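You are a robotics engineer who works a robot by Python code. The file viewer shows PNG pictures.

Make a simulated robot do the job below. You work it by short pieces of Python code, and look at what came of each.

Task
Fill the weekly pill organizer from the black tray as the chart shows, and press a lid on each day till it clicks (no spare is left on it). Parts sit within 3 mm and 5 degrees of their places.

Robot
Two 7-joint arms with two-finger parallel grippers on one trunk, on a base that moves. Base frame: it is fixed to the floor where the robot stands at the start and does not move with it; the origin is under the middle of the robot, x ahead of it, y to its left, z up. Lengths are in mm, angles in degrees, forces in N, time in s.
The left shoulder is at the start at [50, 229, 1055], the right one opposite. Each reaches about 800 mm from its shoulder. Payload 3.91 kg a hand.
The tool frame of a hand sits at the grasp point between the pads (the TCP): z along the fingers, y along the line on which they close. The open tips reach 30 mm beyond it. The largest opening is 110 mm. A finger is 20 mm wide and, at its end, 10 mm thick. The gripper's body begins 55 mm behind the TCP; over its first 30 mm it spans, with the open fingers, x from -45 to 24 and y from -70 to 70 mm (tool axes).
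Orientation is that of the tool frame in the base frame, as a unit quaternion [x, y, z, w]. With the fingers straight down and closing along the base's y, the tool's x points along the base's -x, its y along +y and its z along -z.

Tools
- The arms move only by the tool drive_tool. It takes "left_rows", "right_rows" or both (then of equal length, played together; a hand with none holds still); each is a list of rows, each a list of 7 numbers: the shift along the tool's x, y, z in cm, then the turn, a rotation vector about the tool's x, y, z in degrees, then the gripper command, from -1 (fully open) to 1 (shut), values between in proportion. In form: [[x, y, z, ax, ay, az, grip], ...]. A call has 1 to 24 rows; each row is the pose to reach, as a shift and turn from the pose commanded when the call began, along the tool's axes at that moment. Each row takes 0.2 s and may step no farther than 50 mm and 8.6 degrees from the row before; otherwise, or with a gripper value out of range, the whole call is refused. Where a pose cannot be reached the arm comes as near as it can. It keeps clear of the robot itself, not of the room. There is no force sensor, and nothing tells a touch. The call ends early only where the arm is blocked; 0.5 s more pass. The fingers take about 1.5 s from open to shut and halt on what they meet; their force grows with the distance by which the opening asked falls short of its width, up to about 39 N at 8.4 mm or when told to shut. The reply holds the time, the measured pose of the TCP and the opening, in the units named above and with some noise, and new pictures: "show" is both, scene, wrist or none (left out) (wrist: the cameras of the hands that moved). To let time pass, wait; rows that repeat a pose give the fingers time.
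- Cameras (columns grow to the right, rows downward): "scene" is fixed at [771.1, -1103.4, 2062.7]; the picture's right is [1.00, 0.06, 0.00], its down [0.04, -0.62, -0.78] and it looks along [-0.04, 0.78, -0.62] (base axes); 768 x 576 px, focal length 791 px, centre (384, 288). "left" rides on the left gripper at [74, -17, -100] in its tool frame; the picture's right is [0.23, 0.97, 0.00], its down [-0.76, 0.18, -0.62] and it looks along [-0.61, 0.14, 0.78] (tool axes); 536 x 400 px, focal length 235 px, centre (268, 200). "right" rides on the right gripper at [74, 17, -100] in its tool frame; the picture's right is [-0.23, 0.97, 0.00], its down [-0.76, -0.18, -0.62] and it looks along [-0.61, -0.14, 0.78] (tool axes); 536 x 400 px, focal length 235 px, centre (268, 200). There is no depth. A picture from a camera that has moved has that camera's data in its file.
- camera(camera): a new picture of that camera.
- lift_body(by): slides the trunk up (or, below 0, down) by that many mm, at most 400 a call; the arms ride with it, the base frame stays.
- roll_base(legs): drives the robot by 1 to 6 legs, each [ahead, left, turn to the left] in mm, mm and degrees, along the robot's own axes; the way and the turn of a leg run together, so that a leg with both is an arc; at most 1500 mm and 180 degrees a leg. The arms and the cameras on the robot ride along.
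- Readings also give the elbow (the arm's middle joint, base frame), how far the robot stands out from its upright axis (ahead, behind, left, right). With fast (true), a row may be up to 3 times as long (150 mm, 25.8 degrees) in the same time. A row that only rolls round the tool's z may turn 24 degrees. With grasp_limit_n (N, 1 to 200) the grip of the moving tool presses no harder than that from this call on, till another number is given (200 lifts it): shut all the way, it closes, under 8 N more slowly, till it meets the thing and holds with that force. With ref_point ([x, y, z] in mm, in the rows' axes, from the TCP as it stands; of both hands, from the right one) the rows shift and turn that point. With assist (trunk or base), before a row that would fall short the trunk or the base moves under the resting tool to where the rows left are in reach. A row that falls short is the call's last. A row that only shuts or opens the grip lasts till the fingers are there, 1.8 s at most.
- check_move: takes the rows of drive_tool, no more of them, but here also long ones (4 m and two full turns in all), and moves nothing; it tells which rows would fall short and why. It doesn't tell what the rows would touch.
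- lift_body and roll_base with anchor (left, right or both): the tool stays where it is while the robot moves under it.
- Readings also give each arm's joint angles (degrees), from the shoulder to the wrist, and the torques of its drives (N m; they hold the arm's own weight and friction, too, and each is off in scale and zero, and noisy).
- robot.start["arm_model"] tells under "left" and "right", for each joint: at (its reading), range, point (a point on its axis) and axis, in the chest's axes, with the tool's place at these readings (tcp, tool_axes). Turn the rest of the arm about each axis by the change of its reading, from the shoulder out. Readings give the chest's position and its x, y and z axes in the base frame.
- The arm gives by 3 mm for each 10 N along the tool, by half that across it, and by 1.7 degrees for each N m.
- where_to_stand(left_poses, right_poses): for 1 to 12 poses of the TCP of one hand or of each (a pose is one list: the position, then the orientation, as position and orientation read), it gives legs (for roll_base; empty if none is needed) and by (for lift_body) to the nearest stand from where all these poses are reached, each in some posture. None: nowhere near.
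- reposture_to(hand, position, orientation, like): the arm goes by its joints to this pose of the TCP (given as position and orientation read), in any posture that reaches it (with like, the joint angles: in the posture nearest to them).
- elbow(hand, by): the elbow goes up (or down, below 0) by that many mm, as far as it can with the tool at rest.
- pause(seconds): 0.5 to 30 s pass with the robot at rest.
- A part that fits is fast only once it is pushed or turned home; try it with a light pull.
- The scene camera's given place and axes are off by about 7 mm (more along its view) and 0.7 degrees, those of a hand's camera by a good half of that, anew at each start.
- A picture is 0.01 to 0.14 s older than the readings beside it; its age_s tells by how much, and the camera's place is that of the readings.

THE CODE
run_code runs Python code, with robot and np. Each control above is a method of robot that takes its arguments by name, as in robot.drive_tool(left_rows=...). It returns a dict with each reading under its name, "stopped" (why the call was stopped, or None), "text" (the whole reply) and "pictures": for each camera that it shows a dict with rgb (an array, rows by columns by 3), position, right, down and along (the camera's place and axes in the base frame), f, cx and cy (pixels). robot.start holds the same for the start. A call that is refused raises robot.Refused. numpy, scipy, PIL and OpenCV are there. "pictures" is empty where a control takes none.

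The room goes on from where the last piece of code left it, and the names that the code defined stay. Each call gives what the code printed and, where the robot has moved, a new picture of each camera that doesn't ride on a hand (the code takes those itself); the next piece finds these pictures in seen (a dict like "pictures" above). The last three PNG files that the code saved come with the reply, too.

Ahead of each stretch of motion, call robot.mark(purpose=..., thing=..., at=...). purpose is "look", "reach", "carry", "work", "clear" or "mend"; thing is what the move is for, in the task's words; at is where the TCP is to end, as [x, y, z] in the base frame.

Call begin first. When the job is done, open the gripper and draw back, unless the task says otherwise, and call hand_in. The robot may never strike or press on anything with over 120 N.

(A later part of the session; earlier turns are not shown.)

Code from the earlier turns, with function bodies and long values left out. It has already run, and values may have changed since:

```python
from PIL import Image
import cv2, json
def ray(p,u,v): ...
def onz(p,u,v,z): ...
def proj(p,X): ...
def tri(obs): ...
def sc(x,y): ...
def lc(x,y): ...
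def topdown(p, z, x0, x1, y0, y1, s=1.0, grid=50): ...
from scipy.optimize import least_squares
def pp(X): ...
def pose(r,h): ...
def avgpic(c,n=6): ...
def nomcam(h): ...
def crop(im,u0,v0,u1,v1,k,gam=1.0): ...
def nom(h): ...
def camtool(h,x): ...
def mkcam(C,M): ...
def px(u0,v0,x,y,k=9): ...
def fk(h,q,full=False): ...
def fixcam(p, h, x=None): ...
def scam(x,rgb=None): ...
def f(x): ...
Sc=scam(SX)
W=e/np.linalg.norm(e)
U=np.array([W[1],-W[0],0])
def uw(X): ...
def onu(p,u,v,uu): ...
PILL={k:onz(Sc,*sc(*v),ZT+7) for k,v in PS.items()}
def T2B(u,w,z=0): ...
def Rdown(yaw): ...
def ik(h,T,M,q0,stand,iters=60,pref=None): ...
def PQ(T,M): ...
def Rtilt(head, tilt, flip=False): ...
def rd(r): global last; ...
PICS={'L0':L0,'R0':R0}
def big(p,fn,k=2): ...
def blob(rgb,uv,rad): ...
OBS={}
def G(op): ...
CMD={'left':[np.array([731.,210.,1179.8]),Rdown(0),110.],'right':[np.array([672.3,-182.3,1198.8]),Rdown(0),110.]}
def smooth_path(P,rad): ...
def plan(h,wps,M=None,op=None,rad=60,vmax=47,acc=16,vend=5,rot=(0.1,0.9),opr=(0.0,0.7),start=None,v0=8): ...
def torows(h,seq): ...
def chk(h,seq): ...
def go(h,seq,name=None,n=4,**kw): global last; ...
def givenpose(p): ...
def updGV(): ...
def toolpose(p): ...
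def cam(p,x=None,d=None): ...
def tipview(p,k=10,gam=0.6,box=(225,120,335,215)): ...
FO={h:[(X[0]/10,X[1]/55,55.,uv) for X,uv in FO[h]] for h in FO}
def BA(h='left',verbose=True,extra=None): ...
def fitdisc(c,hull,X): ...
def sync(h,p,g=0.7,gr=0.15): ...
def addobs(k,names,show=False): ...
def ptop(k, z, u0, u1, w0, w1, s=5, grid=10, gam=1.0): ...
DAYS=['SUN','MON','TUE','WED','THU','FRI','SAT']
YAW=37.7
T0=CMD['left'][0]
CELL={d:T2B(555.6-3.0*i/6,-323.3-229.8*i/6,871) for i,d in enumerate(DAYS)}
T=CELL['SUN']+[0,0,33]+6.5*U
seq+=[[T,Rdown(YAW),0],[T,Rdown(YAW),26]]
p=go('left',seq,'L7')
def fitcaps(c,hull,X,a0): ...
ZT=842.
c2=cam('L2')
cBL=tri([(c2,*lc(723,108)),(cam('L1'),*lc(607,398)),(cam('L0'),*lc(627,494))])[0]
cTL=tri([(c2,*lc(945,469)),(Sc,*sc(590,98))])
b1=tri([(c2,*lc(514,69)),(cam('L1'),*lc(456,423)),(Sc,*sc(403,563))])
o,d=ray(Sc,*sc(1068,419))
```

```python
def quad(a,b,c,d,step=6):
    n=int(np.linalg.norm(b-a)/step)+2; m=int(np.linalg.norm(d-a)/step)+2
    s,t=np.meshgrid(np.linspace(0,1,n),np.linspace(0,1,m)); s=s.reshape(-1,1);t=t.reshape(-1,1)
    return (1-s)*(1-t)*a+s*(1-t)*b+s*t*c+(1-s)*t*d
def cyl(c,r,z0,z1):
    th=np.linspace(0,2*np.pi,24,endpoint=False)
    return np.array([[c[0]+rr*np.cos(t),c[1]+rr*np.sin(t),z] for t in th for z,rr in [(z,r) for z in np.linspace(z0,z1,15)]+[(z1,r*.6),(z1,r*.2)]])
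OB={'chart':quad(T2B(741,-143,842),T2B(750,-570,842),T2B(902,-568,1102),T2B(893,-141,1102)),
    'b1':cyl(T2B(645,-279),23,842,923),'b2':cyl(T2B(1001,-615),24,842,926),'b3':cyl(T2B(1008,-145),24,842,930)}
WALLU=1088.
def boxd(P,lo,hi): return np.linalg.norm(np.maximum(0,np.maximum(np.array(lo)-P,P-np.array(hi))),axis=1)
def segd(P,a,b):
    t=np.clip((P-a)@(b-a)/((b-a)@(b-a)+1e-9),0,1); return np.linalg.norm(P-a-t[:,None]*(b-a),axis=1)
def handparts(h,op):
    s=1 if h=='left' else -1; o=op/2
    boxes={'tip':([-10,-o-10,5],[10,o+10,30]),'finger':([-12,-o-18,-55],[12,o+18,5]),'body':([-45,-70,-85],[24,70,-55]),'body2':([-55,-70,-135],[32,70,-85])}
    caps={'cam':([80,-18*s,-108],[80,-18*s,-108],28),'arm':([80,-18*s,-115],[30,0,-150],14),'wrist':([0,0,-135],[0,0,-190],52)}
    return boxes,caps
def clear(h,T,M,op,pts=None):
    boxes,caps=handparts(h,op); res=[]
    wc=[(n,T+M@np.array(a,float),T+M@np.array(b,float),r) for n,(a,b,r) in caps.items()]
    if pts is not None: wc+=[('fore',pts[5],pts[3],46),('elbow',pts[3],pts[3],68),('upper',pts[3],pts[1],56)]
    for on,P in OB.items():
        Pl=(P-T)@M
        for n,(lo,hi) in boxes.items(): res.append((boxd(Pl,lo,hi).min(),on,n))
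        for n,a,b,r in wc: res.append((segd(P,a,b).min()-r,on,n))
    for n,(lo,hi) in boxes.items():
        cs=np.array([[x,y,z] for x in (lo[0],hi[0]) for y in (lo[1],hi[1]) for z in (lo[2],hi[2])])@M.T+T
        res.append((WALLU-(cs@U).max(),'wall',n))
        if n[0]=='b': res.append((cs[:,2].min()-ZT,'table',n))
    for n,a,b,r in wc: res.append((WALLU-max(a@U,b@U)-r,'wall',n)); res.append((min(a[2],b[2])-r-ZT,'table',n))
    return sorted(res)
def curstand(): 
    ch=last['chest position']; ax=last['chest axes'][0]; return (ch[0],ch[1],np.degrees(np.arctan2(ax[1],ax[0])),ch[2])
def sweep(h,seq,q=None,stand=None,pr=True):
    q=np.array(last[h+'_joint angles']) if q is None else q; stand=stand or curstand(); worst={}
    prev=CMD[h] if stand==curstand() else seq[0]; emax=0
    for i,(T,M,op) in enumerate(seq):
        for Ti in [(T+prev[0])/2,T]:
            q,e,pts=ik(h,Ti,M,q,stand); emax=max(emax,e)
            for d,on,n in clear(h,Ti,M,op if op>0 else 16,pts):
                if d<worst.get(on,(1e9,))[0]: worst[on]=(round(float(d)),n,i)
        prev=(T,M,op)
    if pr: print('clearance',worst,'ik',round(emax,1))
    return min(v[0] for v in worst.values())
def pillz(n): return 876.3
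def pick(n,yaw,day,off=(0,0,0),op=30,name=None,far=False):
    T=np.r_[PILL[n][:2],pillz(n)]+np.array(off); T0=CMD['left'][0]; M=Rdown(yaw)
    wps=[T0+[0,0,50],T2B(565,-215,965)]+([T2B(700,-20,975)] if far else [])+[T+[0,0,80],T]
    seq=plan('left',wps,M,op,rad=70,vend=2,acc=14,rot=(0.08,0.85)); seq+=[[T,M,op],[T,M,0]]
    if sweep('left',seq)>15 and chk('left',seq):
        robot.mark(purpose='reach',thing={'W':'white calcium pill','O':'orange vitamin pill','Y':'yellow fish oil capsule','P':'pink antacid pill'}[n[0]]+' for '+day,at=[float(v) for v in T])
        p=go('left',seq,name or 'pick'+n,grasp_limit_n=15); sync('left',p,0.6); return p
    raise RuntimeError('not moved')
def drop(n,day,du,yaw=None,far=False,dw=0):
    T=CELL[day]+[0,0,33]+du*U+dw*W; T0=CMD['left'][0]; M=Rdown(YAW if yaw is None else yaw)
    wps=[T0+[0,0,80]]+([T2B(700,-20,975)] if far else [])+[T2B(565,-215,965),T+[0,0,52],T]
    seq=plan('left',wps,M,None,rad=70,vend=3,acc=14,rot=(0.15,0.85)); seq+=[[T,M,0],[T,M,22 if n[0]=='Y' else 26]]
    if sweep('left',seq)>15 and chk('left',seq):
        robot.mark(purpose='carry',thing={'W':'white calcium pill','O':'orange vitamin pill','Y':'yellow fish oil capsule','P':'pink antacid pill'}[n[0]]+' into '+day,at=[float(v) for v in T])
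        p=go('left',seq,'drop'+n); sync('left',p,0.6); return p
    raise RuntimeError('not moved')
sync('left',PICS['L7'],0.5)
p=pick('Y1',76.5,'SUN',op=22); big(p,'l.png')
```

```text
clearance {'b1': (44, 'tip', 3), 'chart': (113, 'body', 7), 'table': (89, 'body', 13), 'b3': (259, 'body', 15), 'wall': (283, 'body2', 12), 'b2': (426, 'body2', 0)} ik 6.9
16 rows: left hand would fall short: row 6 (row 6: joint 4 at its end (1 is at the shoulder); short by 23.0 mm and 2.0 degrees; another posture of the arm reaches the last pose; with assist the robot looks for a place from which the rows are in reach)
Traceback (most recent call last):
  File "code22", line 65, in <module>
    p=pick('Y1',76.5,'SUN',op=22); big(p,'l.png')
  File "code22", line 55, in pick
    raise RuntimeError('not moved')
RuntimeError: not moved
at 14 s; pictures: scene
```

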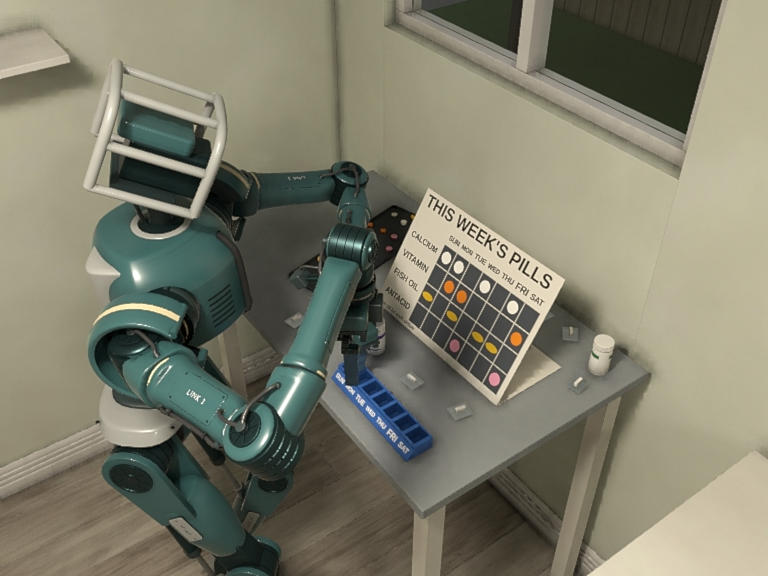

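```python
NAME={'W':'white calcium pill','O':'orange vitamin pill','Y':'yellow fish oil capsule','P':'pink antacid pill'}
def vias(X):
    u_,w_=X@U,X@W
    if u_>900: return [T2B(590,-235,972),T2B(720,-30,975)]
    if w_>-20 and u_<740: return [T2B(590,-240,972),T2B(695,-90,968)]
    if w_>40: return [T2B(595,-235,972),T2B(710,-60,970)]
    return [T2B(600,-230,972)]
def pick(n,yaw,day,off=(0,0,0),op=30,name=None):
    T=np.r_[PILL[n][:2],pillz(n)]+np.array(off); T0=CMD['left'][0]; M=Rdown(yaw)
    wps=[T0+[0,0,55]]+vias(T)+[T+[0,0,80],T]
    seq=plan('left',wps,M,op,rad=70,vend=2,acc=14,rot=(0.08,0.85)); seq+=[[T,M,op],[T,M,0]]
    if sweep('left',seq)>15 and chk('left',seq):
        robot.mark(purpose='reach',thing=NAME[n[0]]+' for '+day,at=[float(v) for v in T])
        p=go('left',seq,name or 'pick'+n,grasp_limit_n=15); sync('left',p,0.6); return p
    raise RuntimeError('not moved')
def drop(n,day,du,yaw=None,dw=0):
    T=CELL[day]+[0,0,33]+du*U+dw*W; T0=CMD['left'][0]; M=Rdown(YAW if yaw is None else yaw)
    wps=[T0+[0,0,80]]+vias(T0)[::-1]+[T+[0,0,55],T]
    seq=plan('left',wps,M,None,rad=70,vend=3,acc=14,rot=(0.15,0.85)); seq+=[[T,M,0],[T,M,22 if n[0]=='Y' else 26]]
    if sweep('left',seq)>15 and chk('left',seq):
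        robot.mark(purpose='carry',thing=NAME[n[0]]+' into '+day,at=[float(v) for v in T])
        p=go('left',seq,'drop'+n); sync('left',p,0.6); return p
    raise RuntimeError('not moved')
p=pick('Y1',76.5,'SUN',op=22); big(p,'l.png')
```

```text
clearance {'b1': (25, 'tip', 3), 'chart': (76, 'body', 7), 'table': (89, 'body', 13), 'b3': (236, 'body', 8), 'wall': (283, 'body2', 11), 'b2': (426, 'body2', 0)} ik 0.0
16 rows: every row is in reach
pickY1 t 18.3 stop None cmd [516.7 504.1 876.3] read-cmd [0.3 0.  4.3] cam-cmd [ 1.  -1.4  4.5] fk-cmd [ 0.1 -0.7  4.4] rot [ 0.    0.   -0.15] [ 0.18  0.11 -0.04] open 5.7 elb [ 530.  253. 1215.] [  75.  111. -106.  118.   80.  -61.   85.] chest z 1199.0
  !! ["left joints allow a turn about the tool's z of: [260.0, -80.0]"]
at 18 s; pictures: scene, l.png
```

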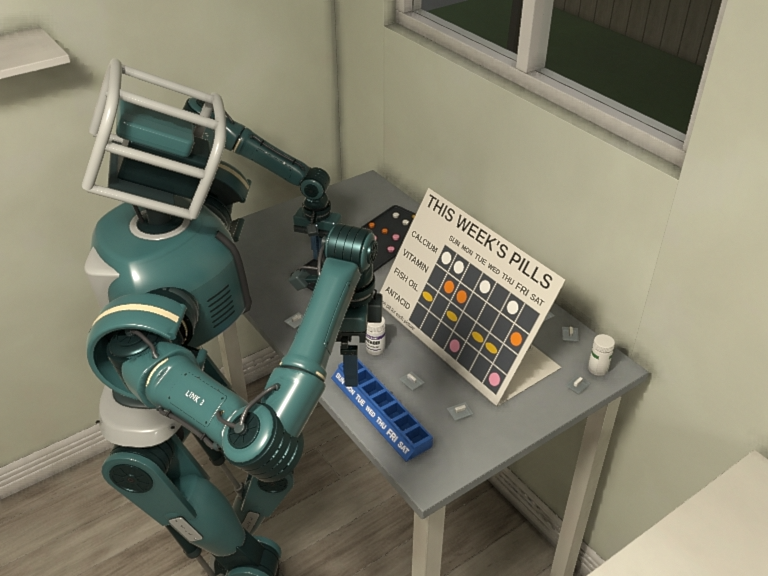

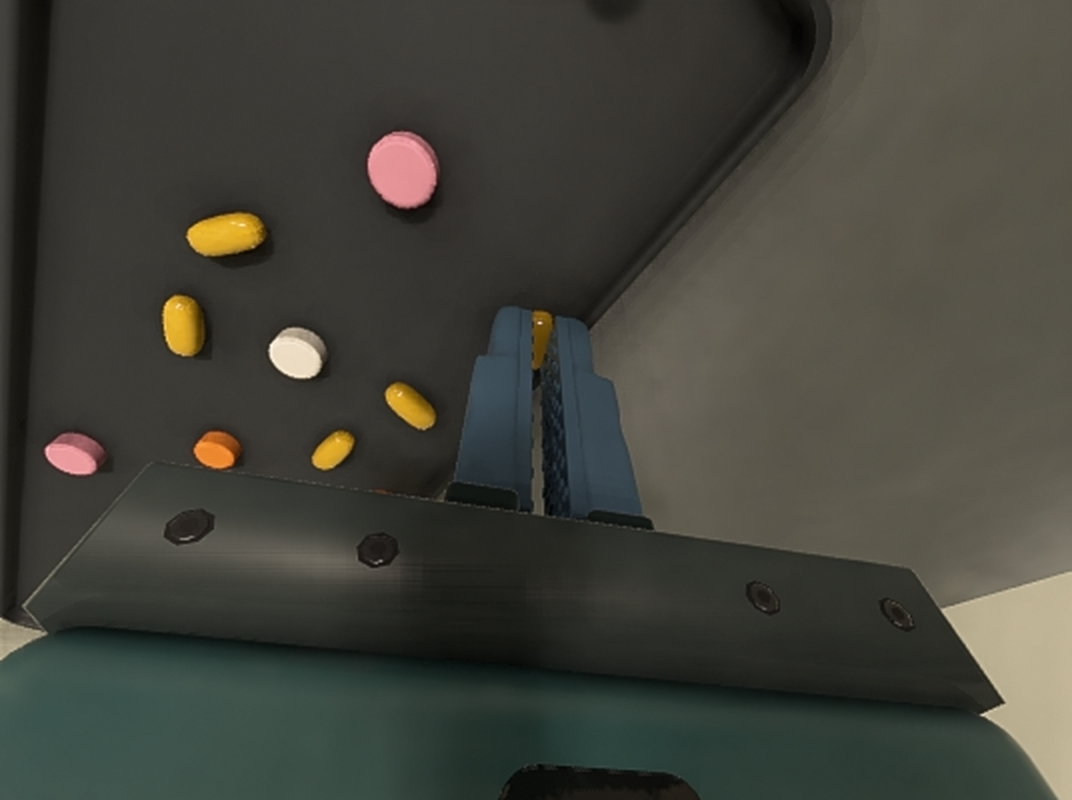

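```python
CMD['left']=[np.copy(x) for x in p['cmd']]; CMD['left'][2]=0
Image.fromarray(tipview(p,box=(225,120,335,215))).save('f.png')
print(p['r']['left_joint torques'],PICS['L5']['r']['left_joint torques'])
c=cam(p)
for n in ['P1','W3','O1','P2']:
    b=blob(c['rgb'],proj(c,PILL[n]),26 if n=='P1' else 20); print(n,fitdisc(c,b[1],PILL[n]),PILL[n].round(1))
for n,a in [('Y2',12),('Y4',68),('Y3',118),('Y5',45)]:
    b=blob(c['rgb'],proj(c,PILL[n]),25 if n=='Y2' else 19); print(n,fitcaps(c,b[1],PILL[n],a),PILL[n].round(1))
Image.fromarray(np.hstack([topdown(cam(k),845.3,440,560,370,560,4,20)**1 for k in ['L4','pickY1']])).point(lambda v:int(255*(v/255)**.55)).save('t.png')
```

```text
[-1.6, 1.75, 1.54, 0.16, -0.22, 0.76, 0.1] [3.94, 3.92, 5.78, 1.12, -0.01, 0.04, -0.04]
Traceback (most recent call last):
  File "code24", line 7, in <module>
    b=blob(c['rgb'],proj(c,PILL[n]),26 if n=='P1' else 20); print(n,fitdisc(c,b[1],PILL[n]),PILL[n].round(1))
                                                                              ~^^^
TypeError: 'NoneType' object is not subscriptable
at 18 s; pictures: f.png
```

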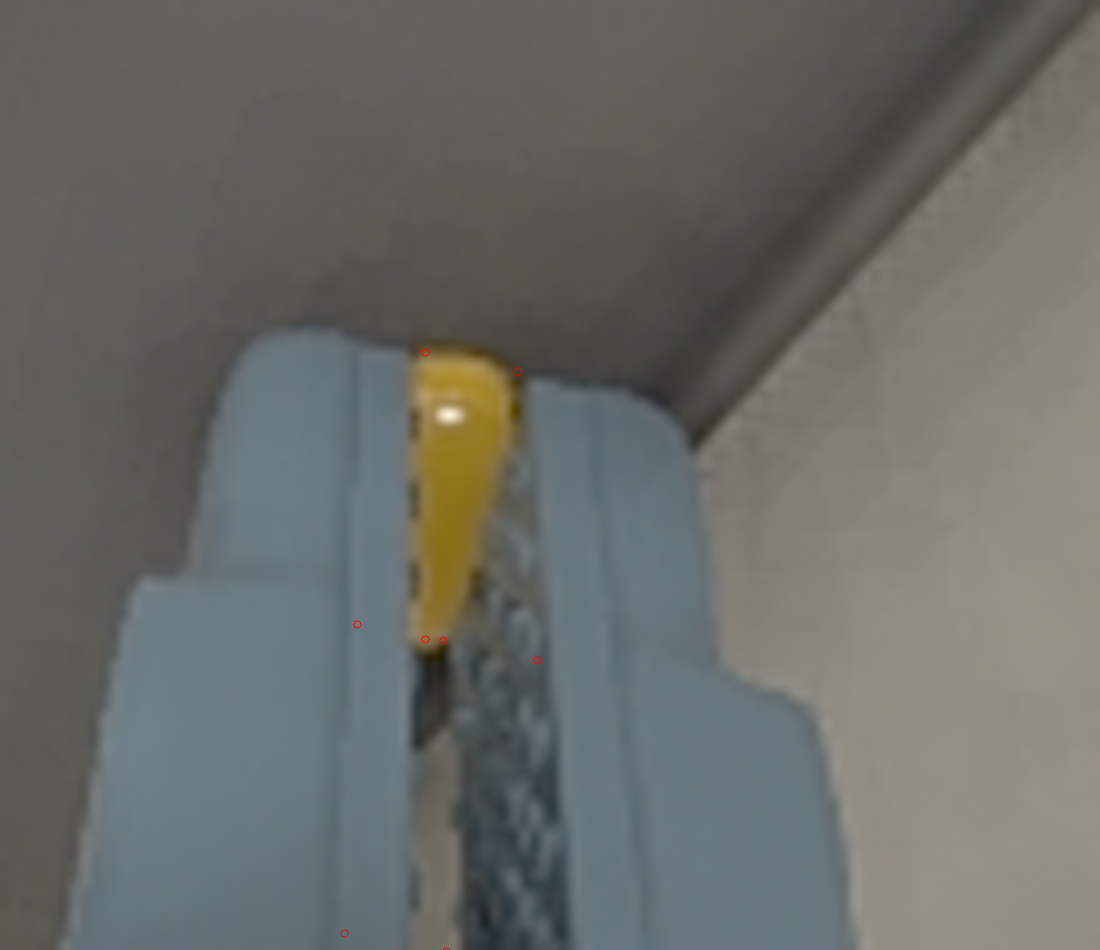

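```python
ims=[]
for k in ['L3','L4','pickY1']:
    im=topdown(cam(k),850.5,470,560,440,560,5,20); im=((im/255.)**.55*255).astype(np.uint8)
    T,Rt=toolpose(PICS['pickY1'])
    for o,col in [(2.85,(0,255,0)),(11,(255,0,255))]:
        for s in [-1,1]:
            P=np.array([T+Rt@np.array([x,s*y,30]) for x,y in [(10,o),(10,o+10),(-10,o+10),(-10,o)]])
            cv2.polylines(im,[np.stack([(P[:,0]-470)*5,(560-P[:,1])*5],1).round().astype(np.int32)],True,col,1)
    ims.append(im)
Image.fromarray(np.hstack(ims)).save('t.png')
def blob2(c,n):
    best=None
    for rad in [12,15,18,22,26,30]:
        b=blob(c['rgb'],proj(c,PILL[n]),rad)
        if b is not None and np.linalg.norm(b[0]-proj(c,PILL[n]))<8:
            if best is not None: return b
            best=b
    return best
CAPA=dict(Y1=76.5,Y2=12,Y3=118,Y4=68,Y5=45)
def meas(k,names,add=True):
    c=cam(k)
    for n in names:
        b=blob2(c,n)
        if b is None: print(' no',n); continue
        x,e=fitcaps(c,b[1],PILL[n],CAPA[n]) if n[0]=='Y' else fitdisc(c,b[1],PILL[n])
        print(' ',n,x,e,PILL[n].round(1))
        if add and e<1.0: OBS[n]=[o for o in OBS.get(n,[]) if o[0]!=k]+[(k,proj(c,np.r_[x[:2],PILL[n][2]]))]
meas('pickY1',['P1','W3','O1','P2','Y2','Y4','Y3','Y5'],False)
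```

```text
no P1
 no W3
 no O1
  P2 [694.73 551.45   7.71   6.38] 1.93 [689.9 552.6 848.8]
 no Y2
 no Y4
 no Y3
  Y5 [595.43 550.93  44.01   5.41   4.72] 0.31 [590.2 552.  848.9]
at 18 s; pictures: t.png
```

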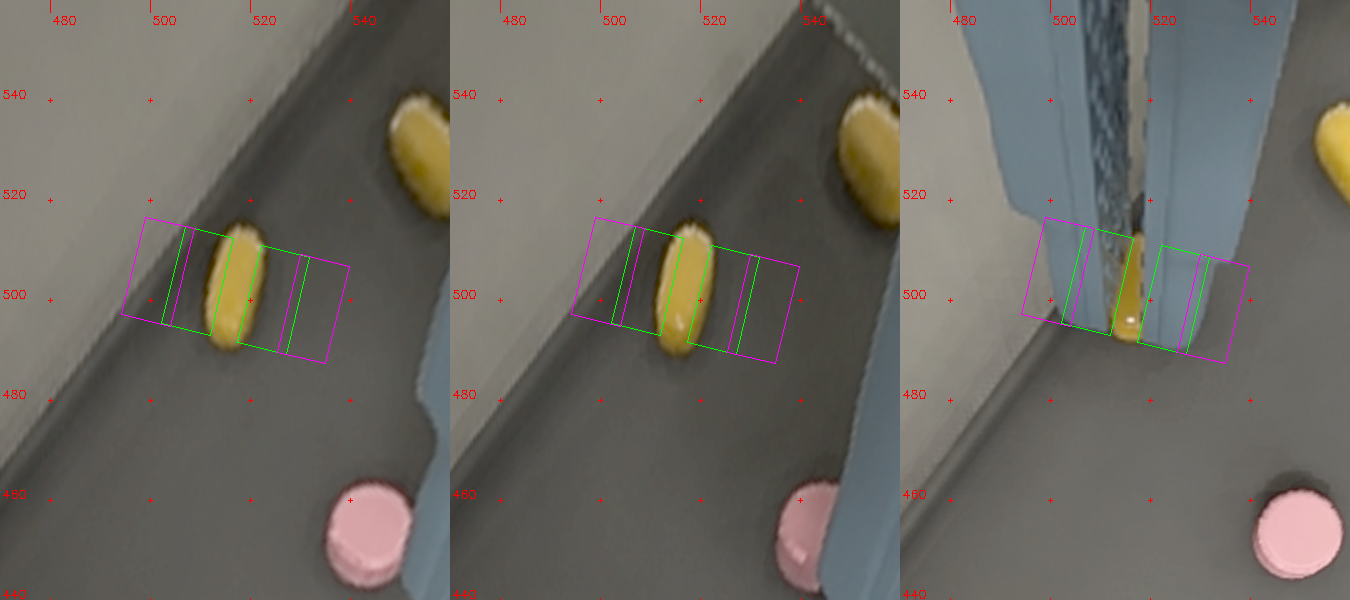

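```python
T0,M0,_=CMD['left']
tgt=np.r_[PILL['Y4'][:2]+[5,-1],912.]
pre=[[T0+[0,0,7],M0,9.5],[T0+[0,0,16],M0,12]]
seq=pre+plan('left',[T0+[0,0,55],tgt+[0,0,22],tgt],Rdown(68),22,rad=40,start=pre[-1],v0=14)
if sweep('left',seq)>15 and chk('left',seq):
    robot.mark(purpose='mend',thing='yellow fish oil capsule for SUN',at=[float(tgt[0]),float(tgt[1]),876.3])
    p=go('left',seq,'L8'); sync('left',p,0.6); big(p,'l.png')
    im=topdown(cam('L8'),849,440,800,340,760,3,20); Image.fromarray(((im/255.)**.6*255).astype(np.uint8)).save('t.png')
```

```text
clearance {'table': (93, 'body', 0), 'chart': (66, 'body', 7), 'b1': (209, 'cam', 7), 'b3': (151, 'body', 7), 'wall': (207, 'body2', 7), 'b2': (548, 'body', 7)} ik 0.0
8 rows: every row is in reach
L8 t 20.5 stop None cmd [626.2 496.4 912. ] read-cmd [-0.8  0.2 -0.9] cam-cmd [ 1.1  0.4 -0.7] fk-cmd [-0.3  0.7 -0.5] rot [-0.13  0.19  0.24] [-0.08  0.01  0.34] open 21.8 elb [ 606.  206. 1197.] [ 75.  94. -94. 106.  86. -71.  81.] chest z 1199.5
  !! ["left joints allow a turn about the tool's z of: [250.0, -90.0]"]
at 21 s; pictures: scene, l.png, t.png
```

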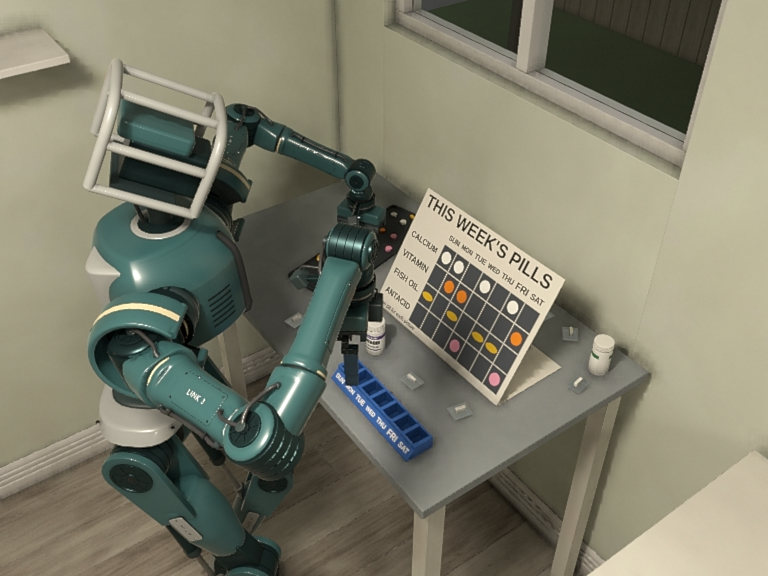

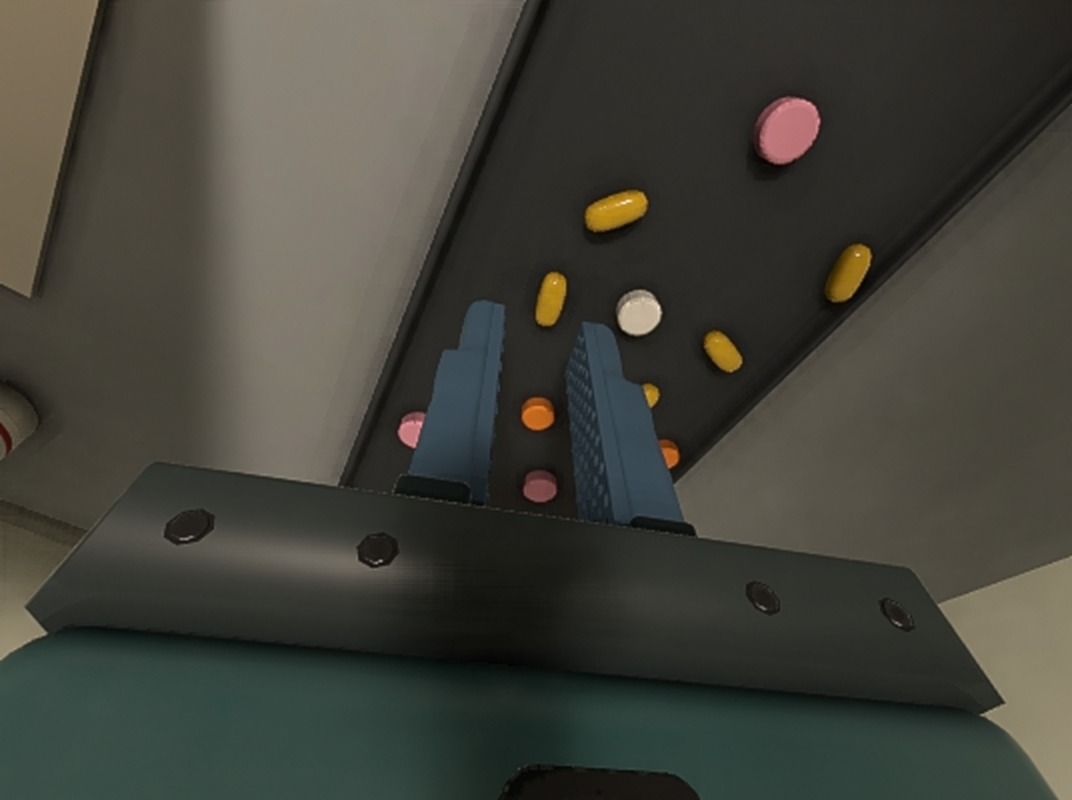

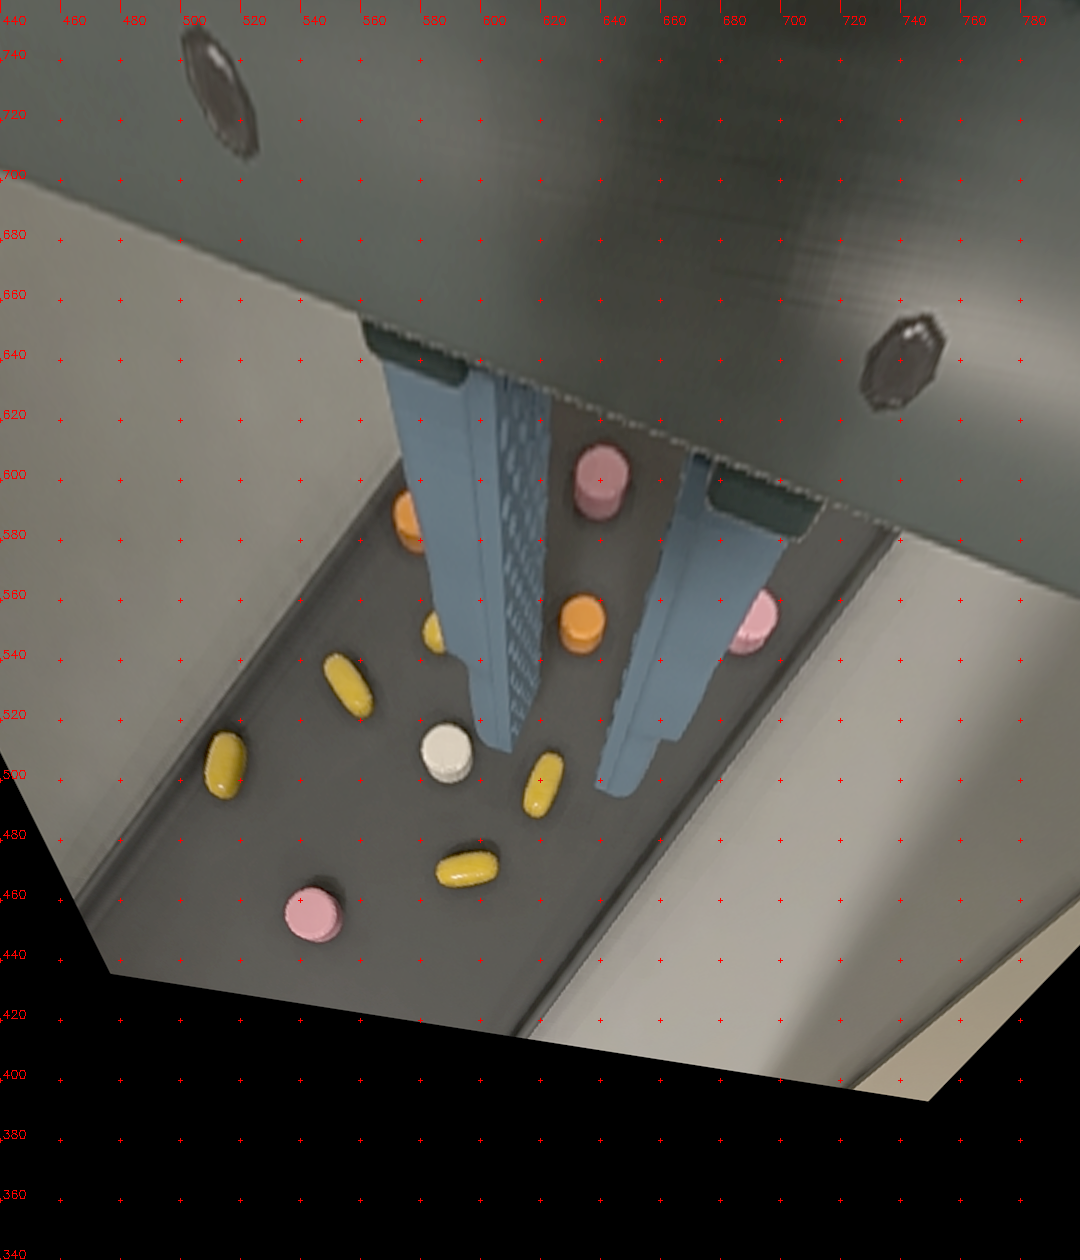

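```python
OBS['Y1']=[o for o in OBS['Y1']]
meas('L8',['P1','W3','O1','P3','Y2','Y4','Y3'],True)
BA()
updGV()
ims=[]
for k in ['L1','L2']:
    im=topdown(cam(k),850.5,440,820,330,770,2,20); ims.append(((im/255.)**.6*255).astype(np.uint8))
Image.fromarray(np.hstack(ims)).save('t.png')
```

```text
P1 [544.06 454.97   8.22   4.55] 1.58 [543.8 454.3 848.8]
  W3 [588.84 509.07   7.93   6.01] 0.62 [588.9 508.3 848.5]
  O1 [634.08 552.32   6.88   6.28] 0.45 [634.2 551.8 848.5]
  P3 [640.28 599.71   8.14   6.52] 0.39 [640.5 598.9 848.8]
  Y2 [595.5  470.28   9.48   5.78   4.5 ] 0.37 [595.7 469.2 848.9]
  Y4 [620.92 498.41  68.45   6.11   4.43] 0.43 [621.2 497.4 848.9]
  Y3 [555.94 531.62 123.49   5.85   4.48] 0.32 [556.6 531.2 848.9]
cal [ 1.03 -0.45  3.85 -0.05  0.08  0.09] [0.74 0.69 0.85 0.1  0.14 0.11] dl,hw 0.6 9.74 fo [ 0.32  0.1  -0.18] z {'W': np.float64(848.6), 'O': np.float64(848.6), 'Y': np.float64(849.0), 'P': np.float64(848.9)} 1.15 rms 0.32
  L0 [ 0.09 -0.03  0.22  0.07 -0.05  0.04]
  L1 [-0.22 -0.04 -0.15 -0.03  0.05 -0.  ]
  L2 [ 0.06  0.18  0.    0.01 -0.   -0.03]
  L3 [-0.08  0.26  0.13  0.01  0.01  0.01]
  L4 [-0.01 -0.09 -0.11 -0.01 -0.01  0.01]
  L8 [ 0.16 -0.28 -0.08 -0.   -0.   -0.01]
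left 10 [ 72.42 -17.4  -99.78] [1.39 0.84 0.83] [-0.03 -0.01 -0.15]
right 2 [ 74.76  17.03 -99.05] [0.53 0.97 1.05] [ 0.01 -0.    0.02]
at 21 s; pictures: t.png
```

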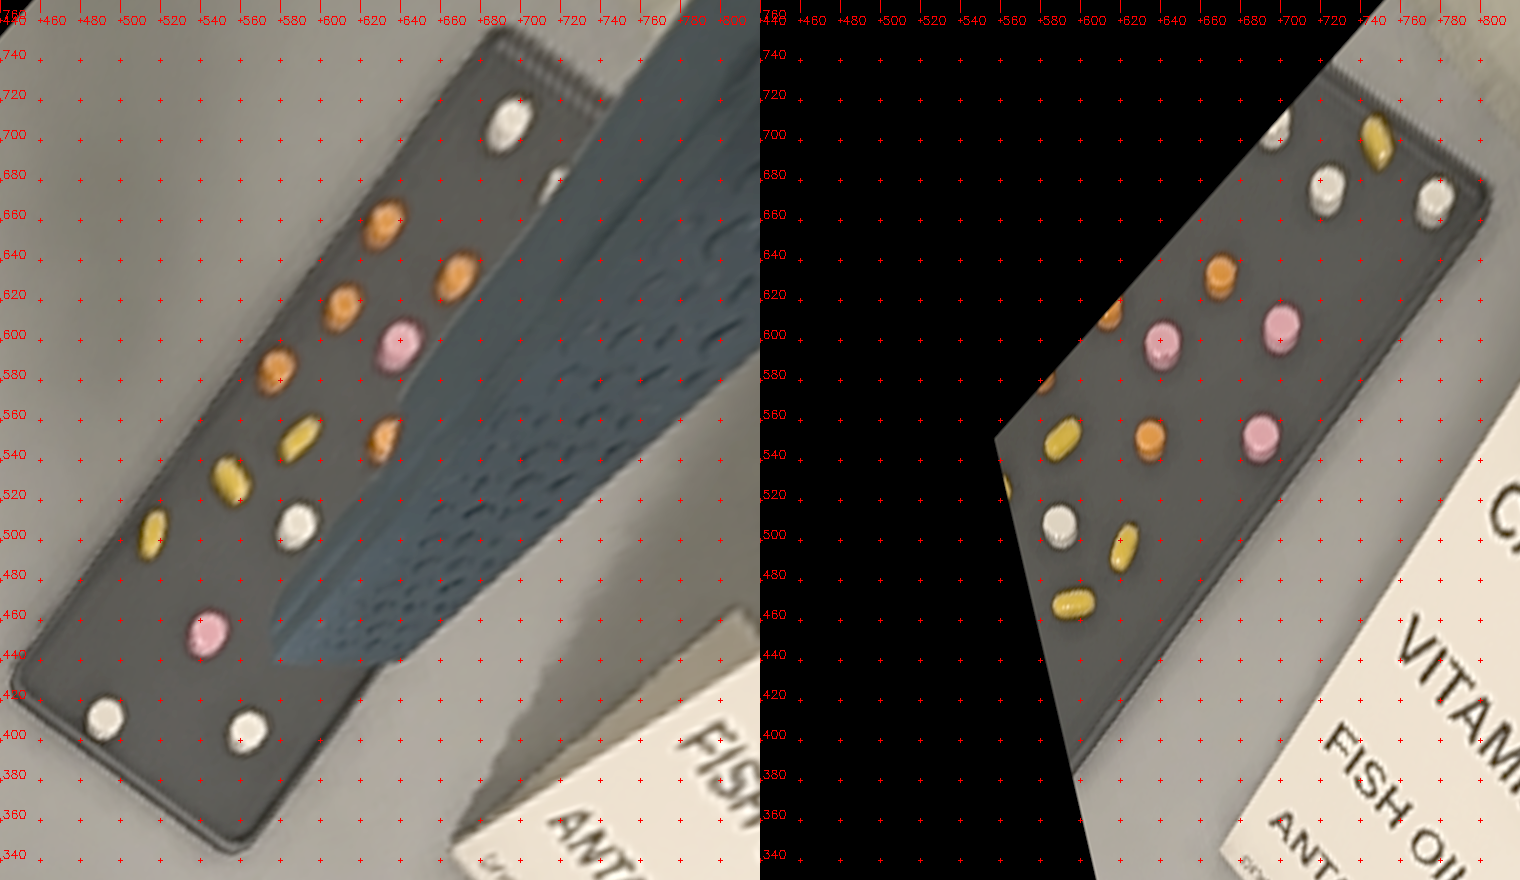

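```python
BA(verbose=False)
CAPA.update(Y2=9.5,Y3=123.5,Y4=68.4,Y5=44)
TRAY=np.array([[443,422],[561,338],[811,678],[691,762]],float)
GONE={'W2'}
PILL['Y1'][:2]=[515,505]
def footclear(n,T,yaw,op):
    M=Rdown(yaw); pts=np.array([(T+M@np.array([x,s*y,30]))[:2] for s in(-1,1) for x in np.linspace(-10,10,9) for y in (op/2,op/2+5,op/2+10)])
    rim=min(cv2.pointPolygonTest(TRAY.astype(np.float32),tuple(map(float,q)),True) for q in pts)-5
    oth=min((np.linalg.norm(pts-PILL[m][:2],axis=1).min()-(10.6 if m[0]=='Y' else 8.3),m) for m in PILL if m!=n and m not in GONE)
    return round(rim,1),round(oth[0],1),oth[1]
for n,yaw,op in [('Y4',68.4,22),('W3',38,28),('O1',38,26),('O5',38,26),('Y2',9.5,22),('W1',50,28),('P1',38,28),('Y5',44,22),('Y3',123.5,22),('W5',45,28),('O3',-30,26),('O3',143,26),('P3',38,28),('P2',-30,28)]:
    print(n,yaw,footclear(n,np.r_[PILL[n][:2],876],yaw,op))
T=np.r_[PILL['Y4'][:2],876.3]; M=Rdown(68.4)
seq=plan('left',[T+[0,0,18],T],M,22,rad=15,acc=10,vend=2)+[[T,M,22],[T,M,0]]
robot.mark(purpose='reach',thing='yellow fish oil capsule for SUN',at=[float(v) for v in T])
p=go('left',seq,'pickY4',grasp_limit_n=15); sync('left',p,0.5); print(p['r']['left_joint torques'])
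Image.fromarray(tipview(p)).save('f.png')
```

```text
cal [ 1.18 -0.55  3.78 -0.07  0.11  0.06] [0.76 0.7  0.85 0.1  0.14 0.11] dl,hw 0.61 9.75 fo [ 0.51  0.09 -0.17] z {'W': np.float64(848.4), 'O': np.float64(848.4), 'Y': np.float64(848.8), 'P': np.float64(848.7)} 1.15 rms 0.33
Y4 68.4 (18.5, np.float64(4.6), 'W3')
W3 38 (35.9, np.float64(-0.9), 'Y4')
O1 38 (38.0, np.float64(14.3), 'Y5')
O5 38 (28.1, np.float64(8.2), 'P4')
Y2 9.5 (23.2, np.float64(9.3), 'Y4')
W1 50 (4.0, np.float64(47.0), 'P1')
P1 38 (31.3, np.float64(22.8), 'Y1')
Y5 44 (14.6, np.float64(4.6), 'O2')
Y3 123.5 (5.3, np.float64(8.4), 'Y5')
W5 45 (31.4, np.float64(10.6), 'W4')
O3 -30 (3.5, np.float64(13.0), 'O2')
O3 143 (5.5, np.float64(14.1), 'O2')
P3 38 (24.1, np.float64(0.1), 'O3')
P2 -30 (6.1, np.float64(21.6), 'P4')
pickY4 t 22.6 stop None cmd [621.1 498.  876.3] read-cmd [ 0.5  0.7 -0.2] cam-cmd [ 1.1  0.2 -0.9] fk-cmd [ 0.   0.5 -0.3] rot [0.   0.   0.25] [-0.13  0.07  0.39] open 8.0 elb [ 613.  202. 1196.] [ 71.  92. -97. 104.  84. -65.  81.] chest z 1199.5
  !! ["left joints allow a turn about the tool's z of: [250.0, -90.0]"]
[5.06, 4.35, 6.71, -0.1, -0.03, -0.01, 0.02]
at 23 s; pictures: scene, f.png
```

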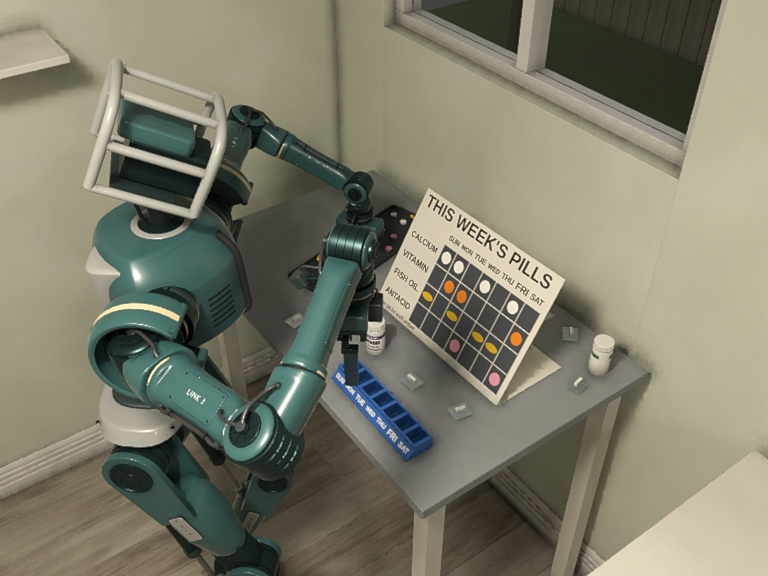

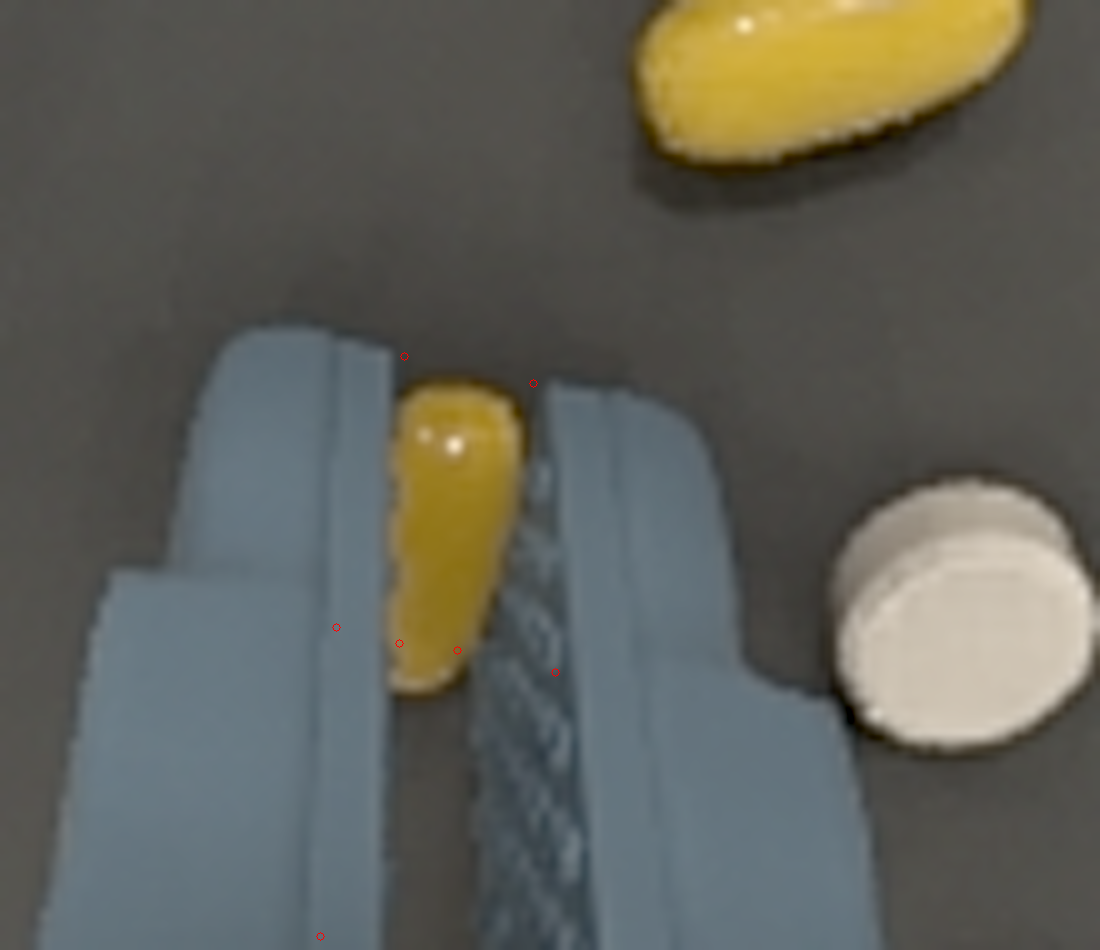

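```python
GONE.add('Y4')
def pick(n,yaw,day,off=(0,0,0),op=28,name=None):
    T=np.r_[PILL[n][:2],pillz(n)]+np.array(off); T0=CMD['left'][0]; M=Rdown(yaw)
    fc=footclear(n,T,yaw,op); print('foot',fc); assert fc[0]>4 and fc[1]>3.5
    wps=[T0+[0,0,55]]+vias(T)+[T+[0,0,80],T]
    seq=plan('left',wps,M,op,rad=70,vend=2,acc=14,rot=(0.08,0.85)); seq+=[[T,M,op],[T,M,0]]
    if sweep('left',seq)>15 and chk('left',seq):
        robot.mark(purpose='reach',thing=NAME[n[0]]+' for '+day,at=[float(v) for v in T])
        p=go('left',seq,name or 'pick'+n,grasp_limit_n=15); print(p['r']['left_joint torques'])
        if abs(toolpose(p)[0][2]-T[2])<2: sync('left',p,0.6)
        GONE.add(n); return p
    raise RuntimeError('not moved')
p=drop('Y4','SUN',-4); big(p,'l.png')
```

```text
clearance {'chart': (41, 'body', 4), 'table': (96, 'body', 0), 'b3': (151, 'body', 0), 'b1': (25, 'tip', 9), 'wall': (209, 'body2', 0), 'b2': (434, 'body2', 15)} ik 0.0
16 rows: every row is in reach
dropY4 t 26.1 stop None cmd [632.7  92.  904. ] read-cmd [-0.9  1.1  0.4] cam-cmd [ 1.2  1.  -0.1] fk-cmd [0.3 1.6 0.5] rot [0.07 0.15 0.11] [ 0.09 -0.01  0.32] open 21.8 elb [ 716.  -75. 1139.] [ 77.  35. -98. 121.  73. -83. 126.] chest z 1199.8
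  !! ["left joints allow a turn about the tool's z of: [300.0, -50.0]"]
at 26 s; pictures: scene, l.png
```

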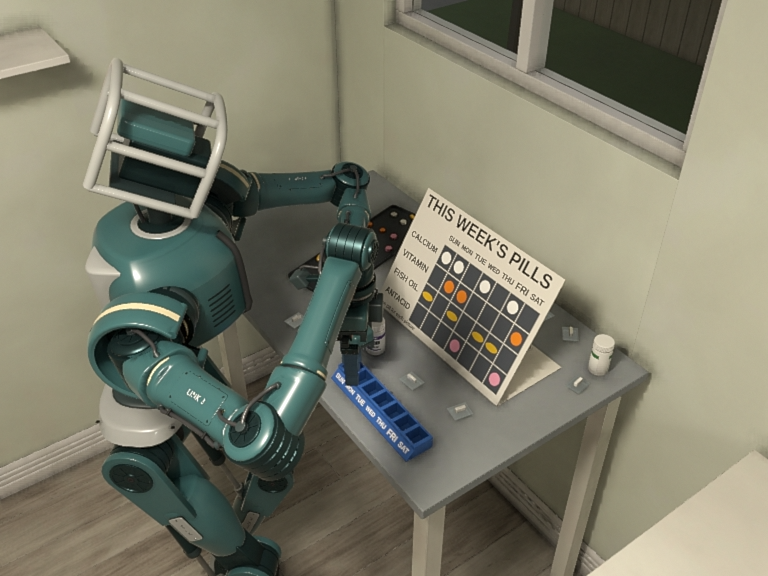

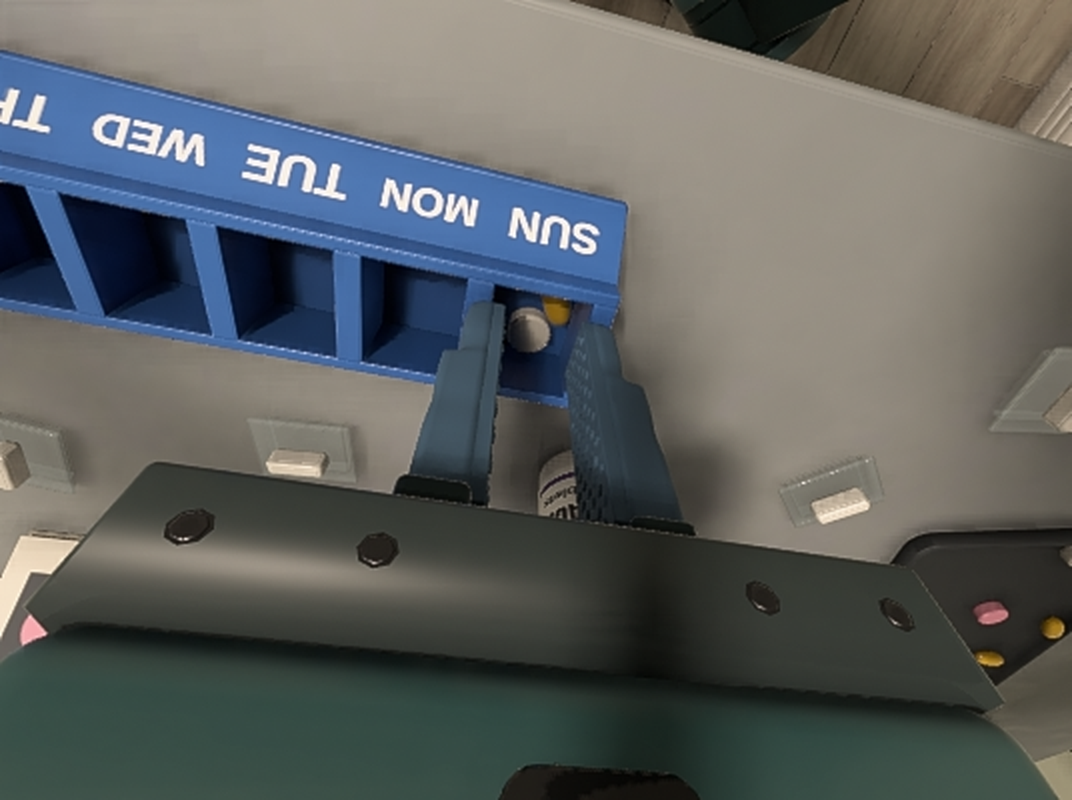

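```python
def cycle(n,yaw,day,du,op=28,off=(0,0,0),dyaw=None):
    p=pick(n,yaw,day,off=off,op=op); o=p['r']['left_opening']; want={'W':15.2,'O':13.2,'P':15.7,'Y':8.0}[n[0]]
    a=p['rgb']
    if abs(o-want)>1.3 or abs(toolpose(p)[0][2]-876.3)>2:
        big(p,'l.png'); raise RuntimeError('grip odd')
    q=drop(n,day,du,yaw=dyaw)
    Image.fromarray(cv2.resize(np.hstack([a[:300],q['rgb'][:300]]),None,fx=1.4,fy=1.4,interpolation=cv2.INTER_CUBIC)).save('cy_%s.png'%n)
cycle('W3',YAW,'MON',7)
```

```text
foot (35.9, np.float64(3.1), 'Y2')
Traceback (most recent call last):
  File "code30", line 9, in <module>
    cycle('W3',YAW,'MON',7)
    ~~~~~^^^^^^^^^^^^^^^^^^
  File "code30", line 3, in cycle
    p=pick(n,yaw,day,off=off,op=op); o=p['r']['left_opening']; want={'W':15.2,'O':13.2,'P':15.7,'Y':8.0}[n[0]]
  File "code29", line 5, in pick
    fc=footclear(n,T,yaw,op); print('foot',fc); assert fc[0]>4 and fc[1]>3.5
                                                       ^^^^^^^^^^^^^^^^^^^^^
AssertionError
at 26 s; pictures: none, as the robot has not moved
```

```python
def bestyaw(n,op,lo=-20,hi=95):
    T=np.r_[PILL[n][:2],876]; sc_=[]
    for y in range(lo,hi,3):
        f=footclear(n,T,y,op); sc_.append((min(f[0],f[1],8)-abs(y-YAW)*0.03,y,f))
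    b=max(sc_); print(n,b); return b[1]
cycle('W3',bestyaw('W3',27),'MON',7,op=27)
```

```text
W3 (np.float64(5.170999999999999), 52, (37.9, np.float64(5.6), 'Y3'))
foot (37.9, np.float64(5.6), 'Y3')
clearance {'b1': (25, 'tip', 3), 'chart': (63, 'body', 8), 'table': (89, 'body', 13), 'b3': (179, 'body2', 15), 'wall': (241, 'body2', 15), 'b2': (435, 'body2', 0)} ik 0.0
16 rows: every row is in reach
pickW3 t 30.3 stop None cmd [588.9 508.8 876.3] read-cmd [ 0.1  0.8 -1.5] cam-cmd [ 0.7  0.6 -0.9] fk-cmd [-1.9  0.8  0.1] rot [0.05 0.15 0.21] [-0.11  0.15  0.21] open 14.9 elb [ 590.  219. 1201.] [  75.   98. -102.  107.   84.  -64.   63.] chest z 1201.4
  !! ["left joints allow a turn about the tool's z of: [230.0, -110.0]"]
[4.1, 3.53, 6.5, 0.38, -0.06, 0.04, 0.01]
clearance {'table': (96, 'body', 0), 'chart': (62, 'body', 4), 'b3': (180, 'body2', 0), 'b1': (23, 'tip', 9), 'wall': (241, 'body2', 0), 'b2': (407, 'body2', 14)} ik 0.0
17 rows: every row is in reach
dropW3 t 34.0 stop None cmd [664.8  68.6 904. ] read-cmd [1.8 0.9 0.4] cam-cmd [1.7 2.  1.3] fk-cmd [1.1 0.7 0. ] rot [-0.18 -0.18 -0.14] [-0.11 -0.04  0.14] open 25.9 elb [ 712. -105. 1142.] [ 78.  29. -98. 113.  75. -82. 123.] chest z 1201.1
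  !! ["left joints allow a turn about the tool's z of: [290.0, -50.0]"]
at 34 s; pictures: scene, cy_W3.png
```

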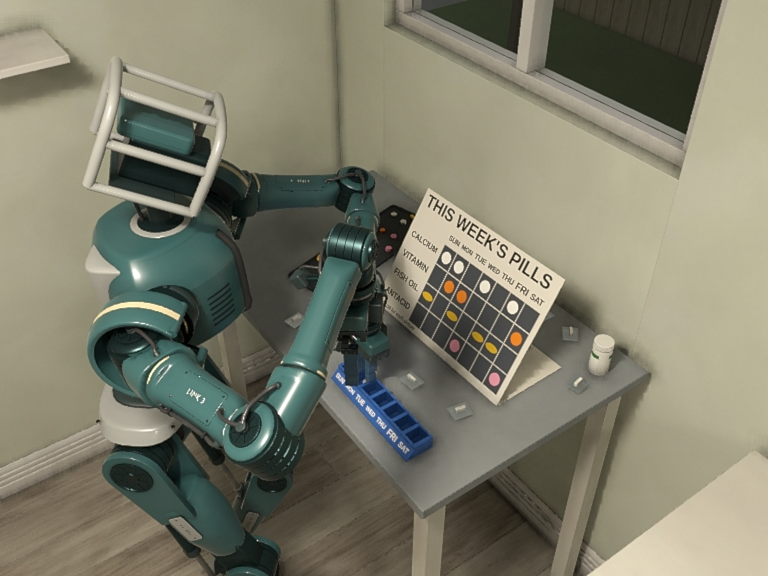

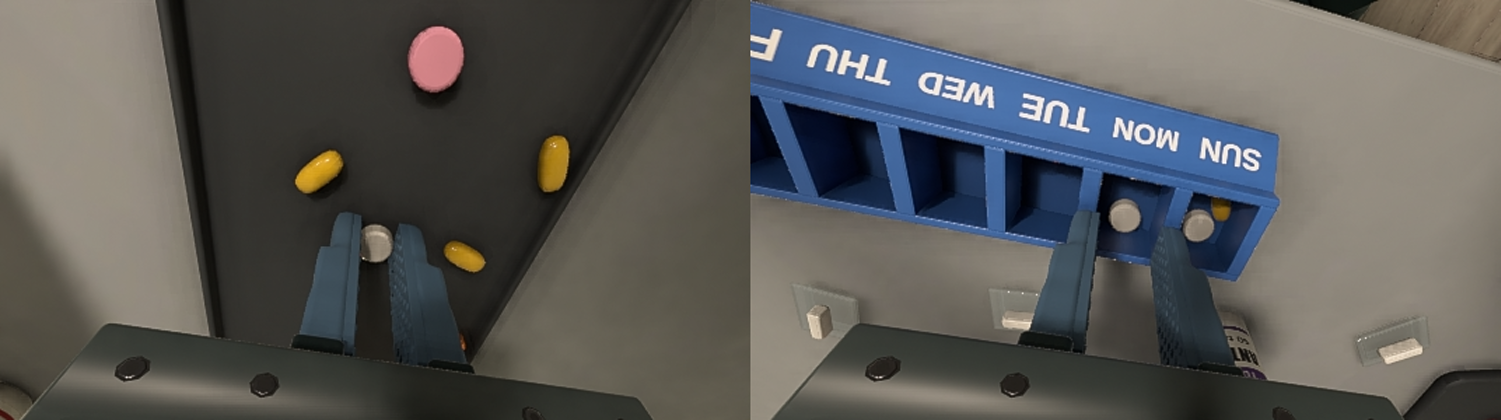

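```python
cycle('O1',YAW,'MON',-7,op=27)
meas('pickO1',['Y5','O2','O3','O5','P3','P2','P4','O4'],False)
```

```text
foot (37.5, np.float64(14.4), 'Y5')
clearance {'b1': (21, 'tip', 4), 'chart': (38, 'body', 10), 'table': (89, 'body', 15), 'b3': (138, 'body2', 17), 'wall': (192, 'body2', 17), 'b2': (407, 'body2', 0)} ik 0.0
18 rows: every row is in reach
pickO1 t 39.1 stop None cmd [634.2 552.1 876.3] read-cmd [-0.8 -0.8  1. ] cam-cmd [ 1.9 -1.8  0.1] fk-cmd [-0.6 -0.3  0.8] rot [-0.07 -0.15 -0.14] [-0.18 -0.09  0.1 ] open 12.8 elb [ 620.  194. 1194.] [ 70.  91. -95.  92.  89. -65.  39.] chest z 1199.7
  !! ["left joints allow a turn about the tool's z of: [210.0, -130.0]"]
[5.88, 4.89, 6.63, -0.19, -0.05, -0.03, -0.06]
clearance {'table': (97, 'body', 0), 'chart': (38, 'body', 4), 'b3': (139, 'body2', 0), 'wall': (192, 'body2', 0), 'b1': (23, 'tip', 10), 'b2': (420, 'body2', 17)} ik 0.0
18 rows: every row is in reach
dropO1 t 43.2 stop None cmd [653.9  59.9 904. ] read-cmd [-0.9  1.4 -1.4] cam-cmd [ 1.   1.3 -1.5] fk-cmd [-1.   1.1 -1.1] rot [ 0.04 -0.11  0.  ] [-0.03  0.05  0.18] open 26.2 elb [ 707. -102. 1115.] [ 73.  28. -92. 114.  72. -87. 124.] chest z 1198.4
  !! ["left joints allow a turn about the tool's z of: [300.0, -50.0]"]
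  Y5 [589.19 553.2   44.15   5.91   4.47] 0.51 [590.1 552.4 848.8]
  O2 [578.22 587.45   6.8    6.15] 0.57 [578.8 586.8 848.4]
  O3 [611.64 619.43   6.86   6.09] 0.6 [612.1 618.5 848.4]
 no O5
 no P3
  P2 [689.29 553.58   7.32   7.76] 1.3 [689.8 553.2 848.7]
 no P4
  O4 [633.19 664.26   7.1    1.47] 0.37 [632.6 660.2 848.4]
at 43 s; pictures: scene, cy_O1.png
```

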